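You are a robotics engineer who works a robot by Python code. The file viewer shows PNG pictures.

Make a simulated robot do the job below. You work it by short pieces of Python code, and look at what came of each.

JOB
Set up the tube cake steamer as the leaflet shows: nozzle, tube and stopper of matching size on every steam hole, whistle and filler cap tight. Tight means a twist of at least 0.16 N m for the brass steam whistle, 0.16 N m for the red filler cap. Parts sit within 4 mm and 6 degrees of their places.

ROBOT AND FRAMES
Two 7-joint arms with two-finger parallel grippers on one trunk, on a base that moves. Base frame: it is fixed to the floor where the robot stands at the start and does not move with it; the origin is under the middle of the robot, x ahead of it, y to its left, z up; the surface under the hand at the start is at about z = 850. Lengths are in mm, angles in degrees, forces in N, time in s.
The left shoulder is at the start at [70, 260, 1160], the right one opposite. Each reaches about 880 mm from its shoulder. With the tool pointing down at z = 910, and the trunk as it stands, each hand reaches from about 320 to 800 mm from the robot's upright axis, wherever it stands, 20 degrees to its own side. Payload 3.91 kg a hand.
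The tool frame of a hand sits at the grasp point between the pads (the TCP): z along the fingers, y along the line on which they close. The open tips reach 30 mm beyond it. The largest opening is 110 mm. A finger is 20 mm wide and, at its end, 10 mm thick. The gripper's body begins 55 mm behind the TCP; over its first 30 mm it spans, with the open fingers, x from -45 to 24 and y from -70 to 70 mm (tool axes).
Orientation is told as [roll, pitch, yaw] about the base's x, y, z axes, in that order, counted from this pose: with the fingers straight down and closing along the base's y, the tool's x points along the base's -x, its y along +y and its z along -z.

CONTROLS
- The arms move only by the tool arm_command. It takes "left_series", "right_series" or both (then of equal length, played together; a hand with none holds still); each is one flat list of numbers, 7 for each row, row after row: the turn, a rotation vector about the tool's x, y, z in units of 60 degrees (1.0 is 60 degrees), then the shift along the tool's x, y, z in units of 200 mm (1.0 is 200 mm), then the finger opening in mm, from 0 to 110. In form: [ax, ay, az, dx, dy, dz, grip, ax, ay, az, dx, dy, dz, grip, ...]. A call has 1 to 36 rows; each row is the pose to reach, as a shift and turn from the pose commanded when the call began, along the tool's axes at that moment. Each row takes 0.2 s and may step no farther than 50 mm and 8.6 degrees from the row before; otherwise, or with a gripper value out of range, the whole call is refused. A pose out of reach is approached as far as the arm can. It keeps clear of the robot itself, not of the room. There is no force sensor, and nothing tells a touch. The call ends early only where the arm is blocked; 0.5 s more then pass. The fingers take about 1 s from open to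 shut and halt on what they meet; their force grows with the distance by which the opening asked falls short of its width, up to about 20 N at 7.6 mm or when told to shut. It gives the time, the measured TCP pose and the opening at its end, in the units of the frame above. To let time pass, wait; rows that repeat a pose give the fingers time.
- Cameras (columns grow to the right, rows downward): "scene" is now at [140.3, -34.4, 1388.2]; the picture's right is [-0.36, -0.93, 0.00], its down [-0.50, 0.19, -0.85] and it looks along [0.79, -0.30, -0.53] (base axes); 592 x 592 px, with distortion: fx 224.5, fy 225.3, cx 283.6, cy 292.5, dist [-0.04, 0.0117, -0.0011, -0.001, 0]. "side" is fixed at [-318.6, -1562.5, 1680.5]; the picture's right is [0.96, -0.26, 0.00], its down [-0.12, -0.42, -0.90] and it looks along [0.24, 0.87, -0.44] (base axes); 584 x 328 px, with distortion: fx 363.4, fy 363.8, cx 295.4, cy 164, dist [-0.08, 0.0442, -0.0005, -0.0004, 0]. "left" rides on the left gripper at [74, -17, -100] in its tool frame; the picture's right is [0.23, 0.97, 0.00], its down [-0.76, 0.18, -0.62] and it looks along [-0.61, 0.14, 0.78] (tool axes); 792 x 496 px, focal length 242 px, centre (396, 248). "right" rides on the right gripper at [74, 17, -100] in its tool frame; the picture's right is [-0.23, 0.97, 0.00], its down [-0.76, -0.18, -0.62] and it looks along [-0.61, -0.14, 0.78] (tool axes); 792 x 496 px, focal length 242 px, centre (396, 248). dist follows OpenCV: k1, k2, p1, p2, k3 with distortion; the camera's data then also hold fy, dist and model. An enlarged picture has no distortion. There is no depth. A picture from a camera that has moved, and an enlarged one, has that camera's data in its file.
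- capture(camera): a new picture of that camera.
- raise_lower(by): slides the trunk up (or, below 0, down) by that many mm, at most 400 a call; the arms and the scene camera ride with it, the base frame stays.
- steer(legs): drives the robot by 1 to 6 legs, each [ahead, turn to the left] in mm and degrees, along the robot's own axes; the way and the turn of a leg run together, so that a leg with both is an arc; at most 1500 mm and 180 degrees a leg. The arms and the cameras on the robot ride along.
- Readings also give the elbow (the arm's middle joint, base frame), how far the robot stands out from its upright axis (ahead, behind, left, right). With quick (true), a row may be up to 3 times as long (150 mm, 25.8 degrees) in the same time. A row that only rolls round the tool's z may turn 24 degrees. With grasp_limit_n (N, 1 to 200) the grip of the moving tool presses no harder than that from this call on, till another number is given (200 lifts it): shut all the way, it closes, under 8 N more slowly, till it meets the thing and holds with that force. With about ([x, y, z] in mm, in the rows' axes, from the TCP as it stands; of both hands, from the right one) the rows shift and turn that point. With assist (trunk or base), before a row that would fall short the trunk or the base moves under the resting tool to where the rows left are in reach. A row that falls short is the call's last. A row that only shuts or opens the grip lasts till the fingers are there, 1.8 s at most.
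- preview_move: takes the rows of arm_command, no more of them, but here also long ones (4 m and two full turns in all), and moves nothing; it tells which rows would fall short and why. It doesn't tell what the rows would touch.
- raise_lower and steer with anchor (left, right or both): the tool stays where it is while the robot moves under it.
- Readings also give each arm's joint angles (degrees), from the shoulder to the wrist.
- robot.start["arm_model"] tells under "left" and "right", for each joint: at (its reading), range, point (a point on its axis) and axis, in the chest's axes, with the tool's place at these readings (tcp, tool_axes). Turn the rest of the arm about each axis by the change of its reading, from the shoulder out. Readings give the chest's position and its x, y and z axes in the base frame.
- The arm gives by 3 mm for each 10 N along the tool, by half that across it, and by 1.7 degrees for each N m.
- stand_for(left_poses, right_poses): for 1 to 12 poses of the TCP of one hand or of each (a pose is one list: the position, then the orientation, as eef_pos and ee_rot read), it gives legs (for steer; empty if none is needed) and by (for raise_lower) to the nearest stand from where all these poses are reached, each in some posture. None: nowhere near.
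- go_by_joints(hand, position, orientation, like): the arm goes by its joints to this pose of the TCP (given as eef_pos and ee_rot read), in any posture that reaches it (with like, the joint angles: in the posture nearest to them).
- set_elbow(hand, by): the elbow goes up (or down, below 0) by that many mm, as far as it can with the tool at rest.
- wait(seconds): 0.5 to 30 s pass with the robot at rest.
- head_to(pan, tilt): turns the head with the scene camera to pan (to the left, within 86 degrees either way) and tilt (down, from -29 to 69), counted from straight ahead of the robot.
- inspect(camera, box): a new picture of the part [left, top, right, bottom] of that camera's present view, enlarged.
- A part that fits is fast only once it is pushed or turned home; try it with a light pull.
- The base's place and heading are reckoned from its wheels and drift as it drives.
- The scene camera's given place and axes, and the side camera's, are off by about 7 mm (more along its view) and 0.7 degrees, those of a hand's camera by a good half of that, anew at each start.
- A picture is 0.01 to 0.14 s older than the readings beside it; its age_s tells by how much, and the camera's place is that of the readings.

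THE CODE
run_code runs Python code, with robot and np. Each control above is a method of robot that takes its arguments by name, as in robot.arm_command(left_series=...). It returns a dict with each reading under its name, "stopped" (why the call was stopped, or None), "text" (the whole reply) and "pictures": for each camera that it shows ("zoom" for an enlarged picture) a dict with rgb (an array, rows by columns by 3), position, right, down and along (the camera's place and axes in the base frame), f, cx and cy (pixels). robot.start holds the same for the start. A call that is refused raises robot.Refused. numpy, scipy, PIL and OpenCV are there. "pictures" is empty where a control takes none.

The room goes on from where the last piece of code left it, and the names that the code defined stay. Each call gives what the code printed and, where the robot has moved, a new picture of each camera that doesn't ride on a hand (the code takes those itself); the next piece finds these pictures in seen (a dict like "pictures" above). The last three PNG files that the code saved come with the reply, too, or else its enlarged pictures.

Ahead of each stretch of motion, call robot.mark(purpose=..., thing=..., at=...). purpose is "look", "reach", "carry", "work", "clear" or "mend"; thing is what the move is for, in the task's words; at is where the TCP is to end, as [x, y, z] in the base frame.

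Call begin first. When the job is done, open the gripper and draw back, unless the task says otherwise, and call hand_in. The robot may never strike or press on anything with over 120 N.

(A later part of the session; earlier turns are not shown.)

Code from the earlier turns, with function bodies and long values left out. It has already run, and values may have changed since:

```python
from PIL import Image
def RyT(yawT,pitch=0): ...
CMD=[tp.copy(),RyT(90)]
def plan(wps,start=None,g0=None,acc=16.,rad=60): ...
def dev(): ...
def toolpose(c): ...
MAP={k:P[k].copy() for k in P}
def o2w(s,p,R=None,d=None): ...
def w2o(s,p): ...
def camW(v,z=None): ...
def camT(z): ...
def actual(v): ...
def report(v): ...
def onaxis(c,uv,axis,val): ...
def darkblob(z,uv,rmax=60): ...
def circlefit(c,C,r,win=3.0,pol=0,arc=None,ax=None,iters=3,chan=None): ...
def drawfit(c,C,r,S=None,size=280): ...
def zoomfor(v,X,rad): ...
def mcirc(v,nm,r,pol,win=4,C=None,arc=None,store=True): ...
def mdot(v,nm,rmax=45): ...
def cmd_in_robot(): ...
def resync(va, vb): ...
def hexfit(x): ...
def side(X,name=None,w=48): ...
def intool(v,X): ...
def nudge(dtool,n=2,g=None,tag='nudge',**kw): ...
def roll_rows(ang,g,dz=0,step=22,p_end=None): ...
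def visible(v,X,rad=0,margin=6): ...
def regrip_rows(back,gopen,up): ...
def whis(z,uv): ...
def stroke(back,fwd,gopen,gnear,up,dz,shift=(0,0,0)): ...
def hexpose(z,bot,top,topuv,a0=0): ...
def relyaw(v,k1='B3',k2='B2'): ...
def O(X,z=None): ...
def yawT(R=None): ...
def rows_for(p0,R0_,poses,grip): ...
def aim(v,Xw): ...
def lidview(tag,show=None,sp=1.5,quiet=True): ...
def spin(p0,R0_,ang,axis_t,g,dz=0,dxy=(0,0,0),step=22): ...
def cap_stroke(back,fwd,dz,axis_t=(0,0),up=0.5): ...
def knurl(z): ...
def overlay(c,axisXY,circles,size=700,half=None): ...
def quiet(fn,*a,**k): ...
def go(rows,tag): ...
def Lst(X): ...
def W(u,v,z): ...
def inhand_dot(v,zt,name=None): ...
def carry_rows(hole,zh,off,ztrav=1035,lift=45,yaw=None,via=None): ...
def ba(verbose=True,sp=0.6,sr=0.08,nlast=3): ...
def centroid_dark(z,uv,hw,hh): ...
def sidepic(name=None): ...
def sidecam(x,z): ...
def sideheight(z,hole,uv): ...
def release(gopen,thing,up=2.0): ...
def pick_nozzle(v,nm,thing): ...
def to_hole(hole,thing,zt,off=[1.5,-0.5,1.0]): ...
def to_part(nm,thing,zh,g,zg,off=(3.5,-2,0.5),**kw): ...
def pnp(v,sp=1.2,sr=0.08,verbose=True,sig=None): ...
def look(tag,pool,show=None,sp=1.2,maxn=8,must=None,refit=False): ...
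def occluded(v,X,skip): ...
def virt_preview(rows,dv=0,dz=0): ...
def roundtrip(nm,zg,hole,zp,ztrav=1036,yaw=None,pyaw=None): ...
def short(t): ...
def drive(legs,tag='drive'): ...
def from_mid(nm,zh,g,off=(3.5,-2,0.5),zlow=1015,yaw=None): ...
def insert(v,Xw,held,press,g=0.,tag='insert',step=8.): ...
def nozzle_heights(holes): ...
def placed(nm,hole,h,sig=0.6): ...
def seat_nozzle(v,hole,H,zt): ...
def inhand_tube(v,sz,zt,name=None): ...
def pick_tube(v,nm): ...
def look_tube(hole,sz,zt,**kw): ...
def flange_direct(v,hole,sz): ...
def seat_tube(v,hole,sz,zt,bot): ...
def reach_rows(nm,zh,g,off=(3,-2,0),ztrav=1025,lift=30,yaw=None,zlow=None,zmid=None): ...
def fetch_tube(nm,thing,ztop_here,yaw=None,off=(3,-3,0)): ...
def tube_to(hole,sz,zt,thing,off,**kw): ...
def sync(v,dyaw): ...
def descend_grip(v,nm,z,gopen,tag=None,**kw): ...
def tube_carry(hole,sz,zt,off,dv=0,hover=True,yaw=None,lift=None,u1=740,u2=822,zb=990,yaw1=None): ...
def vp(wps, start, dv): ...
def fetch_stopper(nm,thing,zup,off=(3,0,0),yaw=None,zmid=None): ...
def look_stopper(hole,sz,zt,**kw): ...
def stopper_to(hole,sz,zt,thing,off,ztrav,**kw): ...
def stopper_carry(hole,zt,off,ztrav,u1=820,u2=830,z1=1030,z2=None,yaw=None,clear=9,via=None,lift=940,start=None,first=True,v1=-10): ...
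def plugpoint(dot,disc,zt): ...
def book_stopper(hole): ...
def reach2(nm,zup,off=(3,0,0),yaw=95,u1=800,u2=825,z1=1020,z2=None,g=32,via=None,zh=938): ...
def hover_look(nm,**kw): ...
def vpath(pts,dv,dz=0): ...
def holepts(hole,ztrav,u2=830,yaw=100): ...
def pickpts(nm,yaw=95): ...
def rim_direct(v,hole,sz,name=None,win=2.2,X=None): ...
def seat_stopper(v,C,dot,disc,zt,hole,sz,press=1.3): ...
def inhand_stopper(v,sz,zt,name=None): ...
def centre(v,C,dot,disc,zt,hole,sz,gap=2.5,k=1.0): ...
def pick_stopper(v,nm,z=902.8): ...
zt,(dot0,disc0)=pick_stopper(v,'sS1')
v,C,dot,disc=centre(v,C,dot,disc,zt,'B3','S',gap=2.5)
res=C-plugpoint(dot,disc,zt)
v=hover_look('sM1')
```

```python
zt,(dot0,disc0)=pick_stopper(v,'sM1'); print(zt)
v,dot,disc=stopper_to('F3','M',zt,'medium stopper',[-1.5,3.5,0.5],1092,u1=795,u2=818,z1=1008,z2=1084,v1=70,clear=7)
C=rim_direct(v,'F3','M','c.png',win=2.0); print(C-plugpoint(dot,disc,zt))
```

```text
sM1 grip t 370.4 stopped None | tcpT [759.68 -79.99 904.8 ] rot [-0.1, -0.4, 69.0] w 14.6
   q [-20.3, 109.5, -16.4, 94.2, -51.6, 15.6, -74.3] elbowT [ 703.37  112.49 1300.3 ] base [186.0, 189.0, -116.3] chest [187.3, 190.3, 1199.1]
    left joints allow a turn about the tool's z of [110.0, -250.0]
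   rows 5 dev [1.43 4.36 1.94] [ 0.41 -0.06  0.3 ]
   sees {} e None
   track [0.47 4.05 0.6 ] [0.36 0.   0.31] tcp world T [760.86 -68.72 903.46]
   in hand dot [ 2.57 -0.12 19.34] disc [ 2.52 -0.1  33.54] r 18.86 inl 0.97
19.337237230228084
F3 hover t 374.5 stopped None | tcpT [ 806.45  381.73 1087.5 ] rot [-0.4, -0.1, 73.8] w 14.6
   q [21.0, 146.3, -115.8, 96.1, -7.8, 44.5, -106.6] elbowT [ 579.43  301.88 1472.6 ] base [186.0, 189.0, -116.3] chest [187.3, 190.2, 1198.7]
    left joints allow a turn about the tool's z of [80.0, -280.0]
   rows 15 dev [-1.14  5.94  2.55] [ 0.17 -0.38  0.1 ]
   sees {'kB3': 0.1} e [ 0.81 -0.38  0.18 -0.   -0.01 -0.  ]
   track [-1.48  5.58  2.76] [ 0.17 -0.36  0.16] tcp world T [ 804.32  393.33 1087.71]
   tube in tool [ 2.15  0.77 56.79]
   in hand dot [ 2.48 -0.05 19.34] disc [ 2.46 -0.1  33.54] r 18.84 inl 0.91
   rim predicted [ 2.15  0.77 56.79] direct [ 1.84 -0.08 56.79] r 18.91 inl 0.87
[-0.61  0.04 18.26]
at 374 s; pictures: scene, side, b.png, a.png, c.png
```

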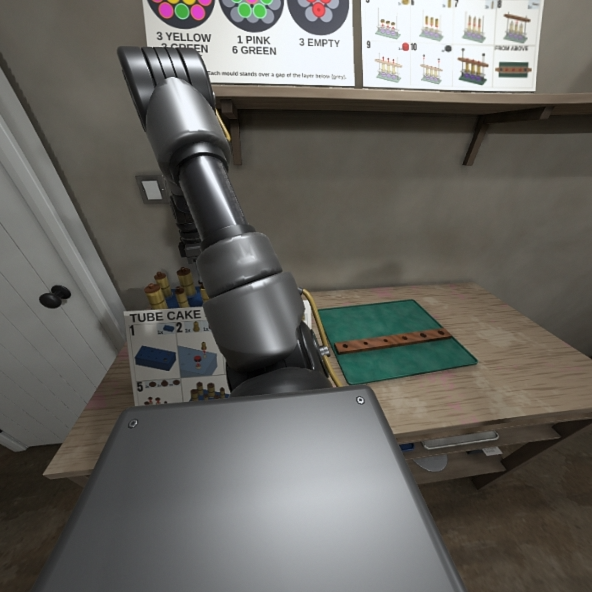

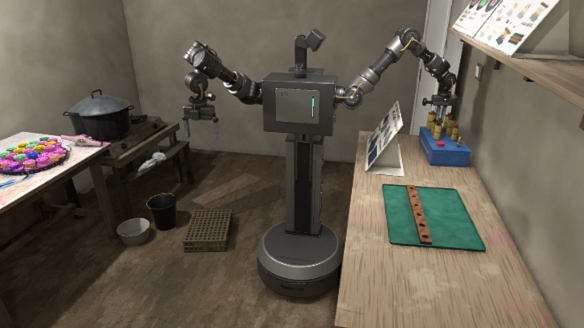

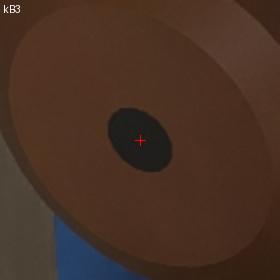

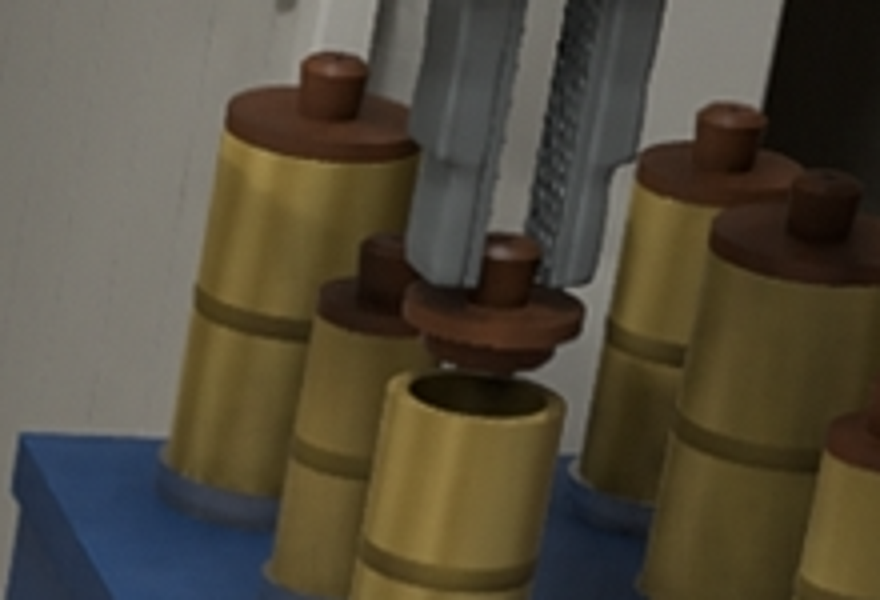

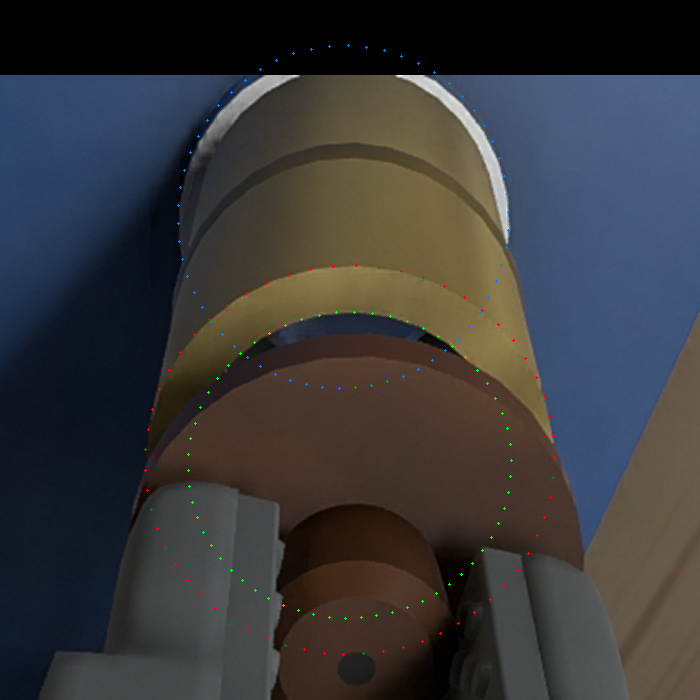

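```python
v=seat_stopper(v,C,dot,disc,zt,'F3','M',press=1.2)
```

```text
shift [ -0.03   0.65 -18.25]
insert t 375.6 stopped None | tcpT [ 805.32  380.39 1070.2 ] rot [-0.5, -0.1, 73.8] w 14.4
   q [22.2, 144.8, -116.4, 96.8, -7.8, 41.9, -106.4] elbowT [ 587.18  304.93 1465.2 ] base [186.0, 189.0, -116.3] chest [186.8, 190.7, 1198.8]
    left joints allow a turn about the tool's z of [80.0, -280.0]
   rows 4 dev [-2.24  3.95  4.71] [ 0.19 -0.47  0.1 ]
   sees {'kB3': 0.2} e [ 1.37 -1.14  0.29 -0.   -0.01 -0.  ]
   track [-1.11  4.77  3.63] [ 0.16 -0.52  0.21] tcp world T [ 804.65  393.17 1069.13]
   tube in tool [ 1.87  1.05 38.2 ]
   in hand dot [ 2.44 -0.12 19.34] disc [ 2.37 -0.17 33.54] r 18.57 inl 0.94
   went down 18.6 of 18.3; dot moved in hand [-0.03 -0.07  0.  ]
at 376 s; pictures: scene, side, b.png, a.png, c.png
```

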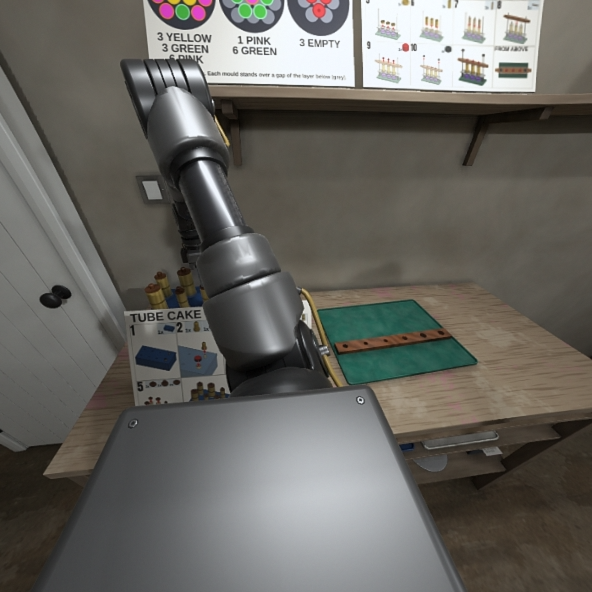

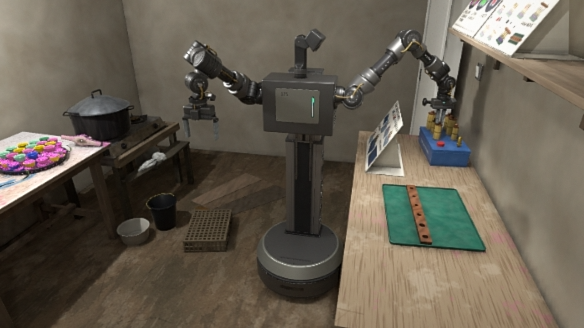

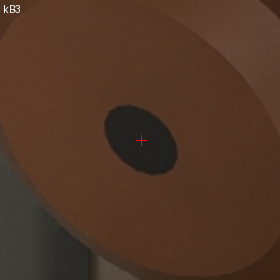

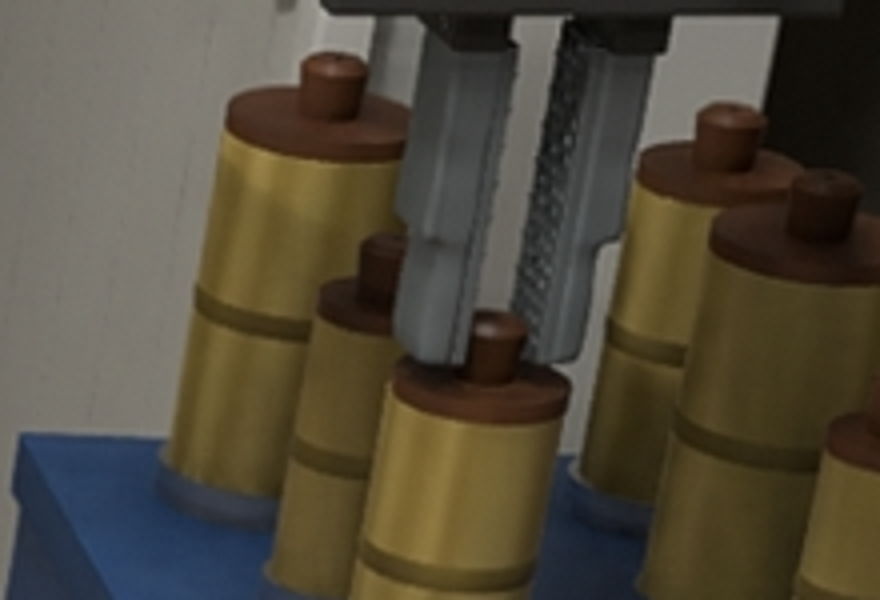

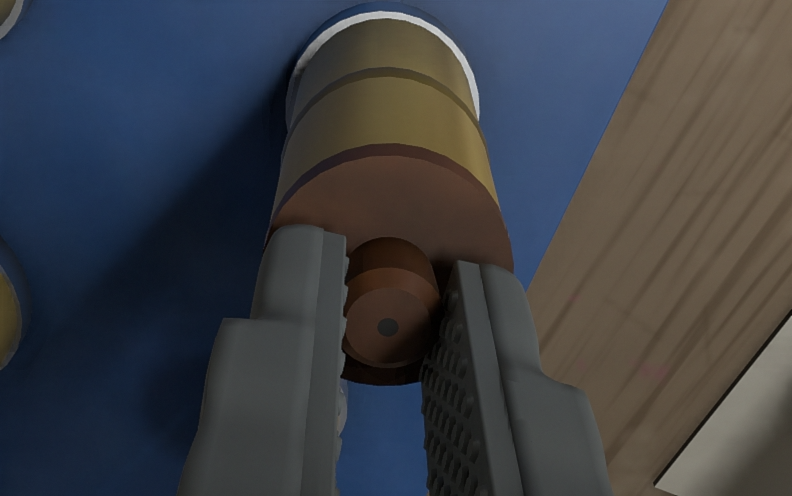

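```python
book_stopper('F3')
release(32,'medium stopper',up=2.0)
robot.mark(purpose='clear',thing='steamer',at=Lst(W(630,-110,1020)))
rows=plan([dict(p=np.r_[CMD[0][:2],1097],v=32,r=12),dict(p=W(815,300,1084),r=60),dict(p=W(785,20,1035),g=70,r=100),dict(p=W(630,-110,1020),R=RyT(95))])
go(rows,'draw back')
r=robot.inspect(camera='side',box=[395,100,500,172]); Image.fromarray(r['pictures']['zoom']['rgb']).resize((1168,656),Image.BICUBIC).save('a.png')
r=robot.inspect(camera='scene',box=[135,235,255,335]); Image.fromarray(r['pictures']['zoom']['rgb']).resize((1000,1000),Image.BICUBIC).save('b.png')
r=robot.inspect(camera='scene',box=[120,295,320,415]); Image.fromarray(r['pictures']['zoom']['rgb']).resize((1000,1000),Image.BICUBIC).save('c.png')
```

```text
open t 376.3 stopped None | tcpT [ 805.68  380.34 1069.7 ] rot [-0.5, 0.0, 73.8] w 32.6
   q [22.2, 144.8, -116.4, 96.9, -7.7, 41.9, -106.4] elbowT [ 584.58  304.98 1463.9 ] base [186.0, 189.0, -116.3] chest [187.5, 190.4, 1198.7]
    left joints allow a turn about the tool's z of [80.0, -280.0]
   rows 1 dev [-1.88  3.9   2.21] [ 0.09 -0.49  0.1 ]
draw back t 380.0 stopped None | tcpT [ 624.98 -116.66 1019.7 ] rot [-0.5, -0.3, 68.9] w 70.4
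   q [-17.3, 133.6, -13.5, 117.5, -41.3, 21.9, -45.6] elbowT [ 622.71   78.42 1434.4 ] base [186.0, 189.1, -116.3] chest [187.2, 190.7, 1198.8]
    left joints allow a turn about the tool's z of [130.0, -220.0]
   rows 16 dev [-2.54  3.8  -0.3 ] [ 0.34 -0.47  0.2 ]
at 380 s; pictures: scene, side, a.png, b.png, c.png
```

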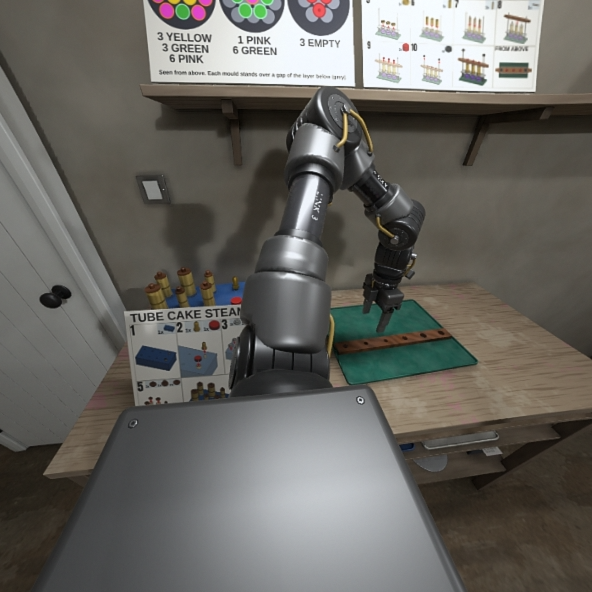

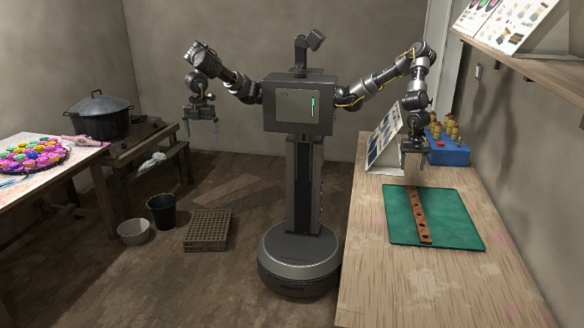

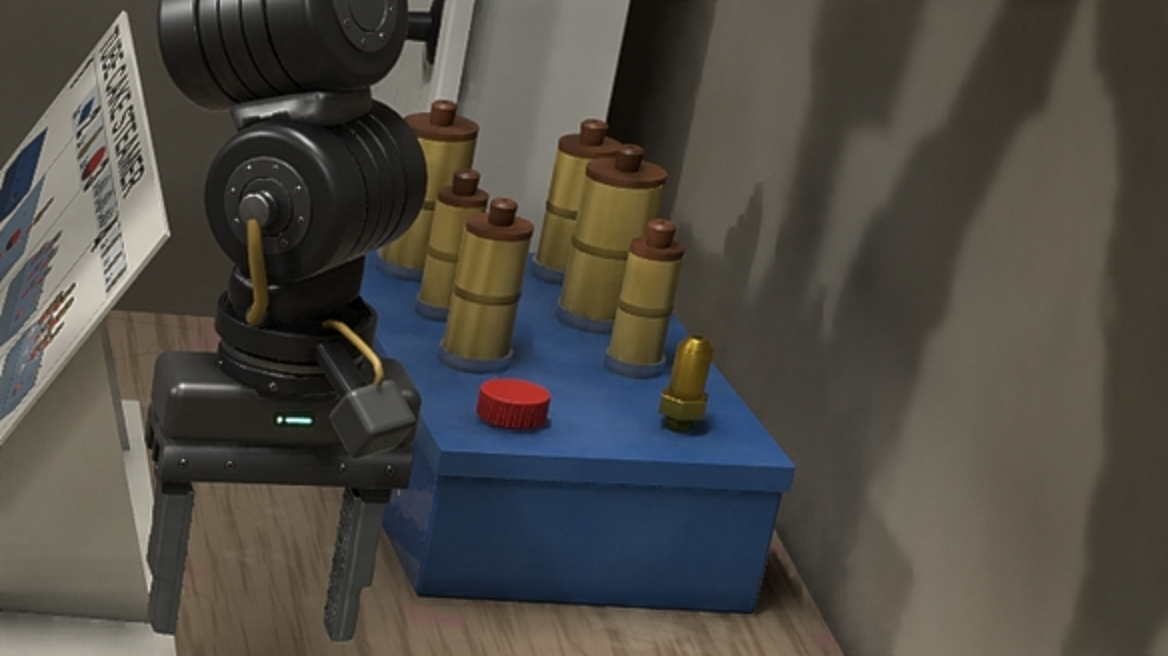

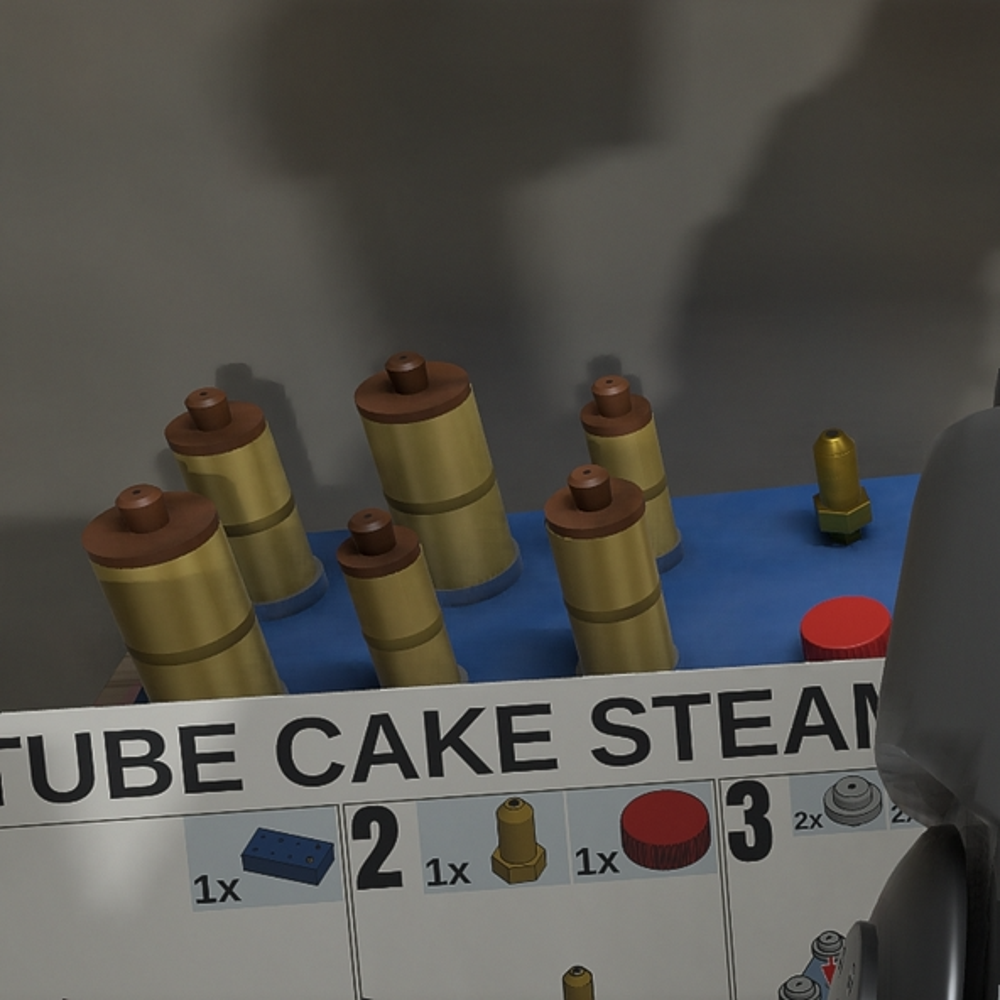

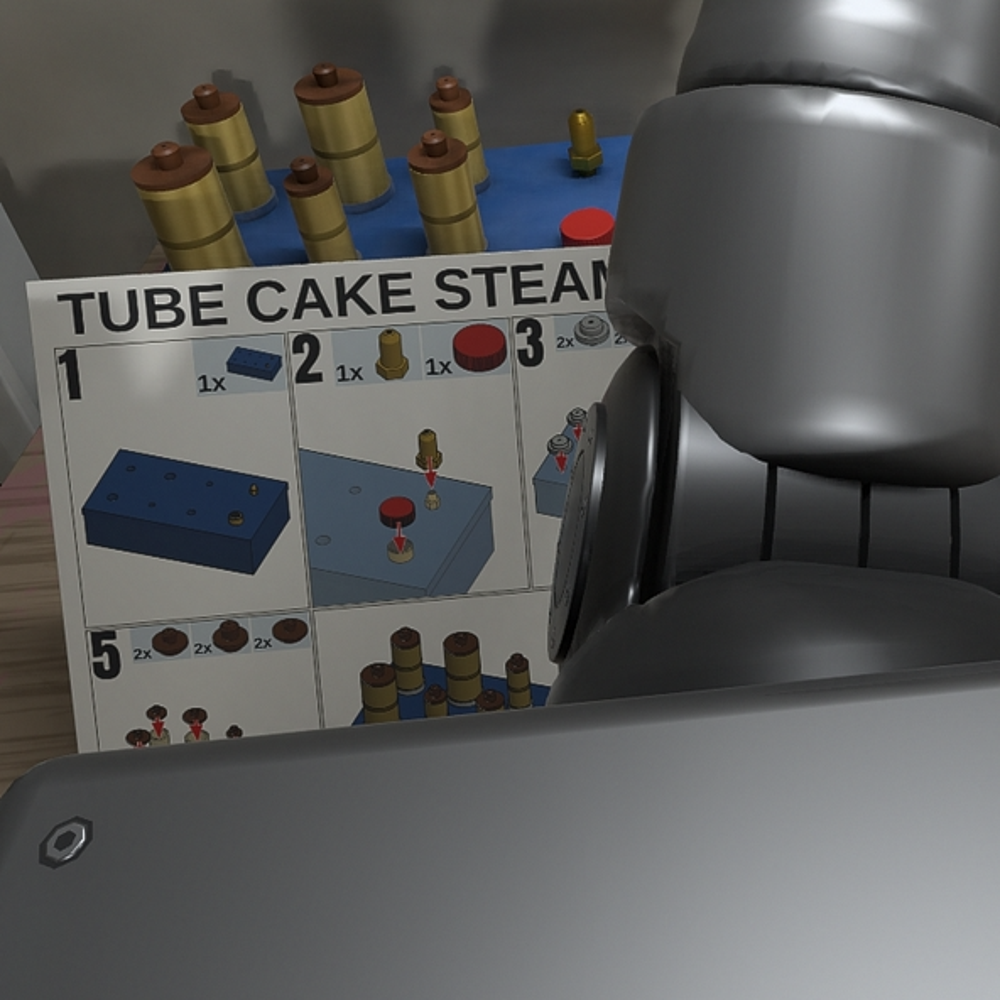

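Request:
hand_in()

```text
Handed in.
```

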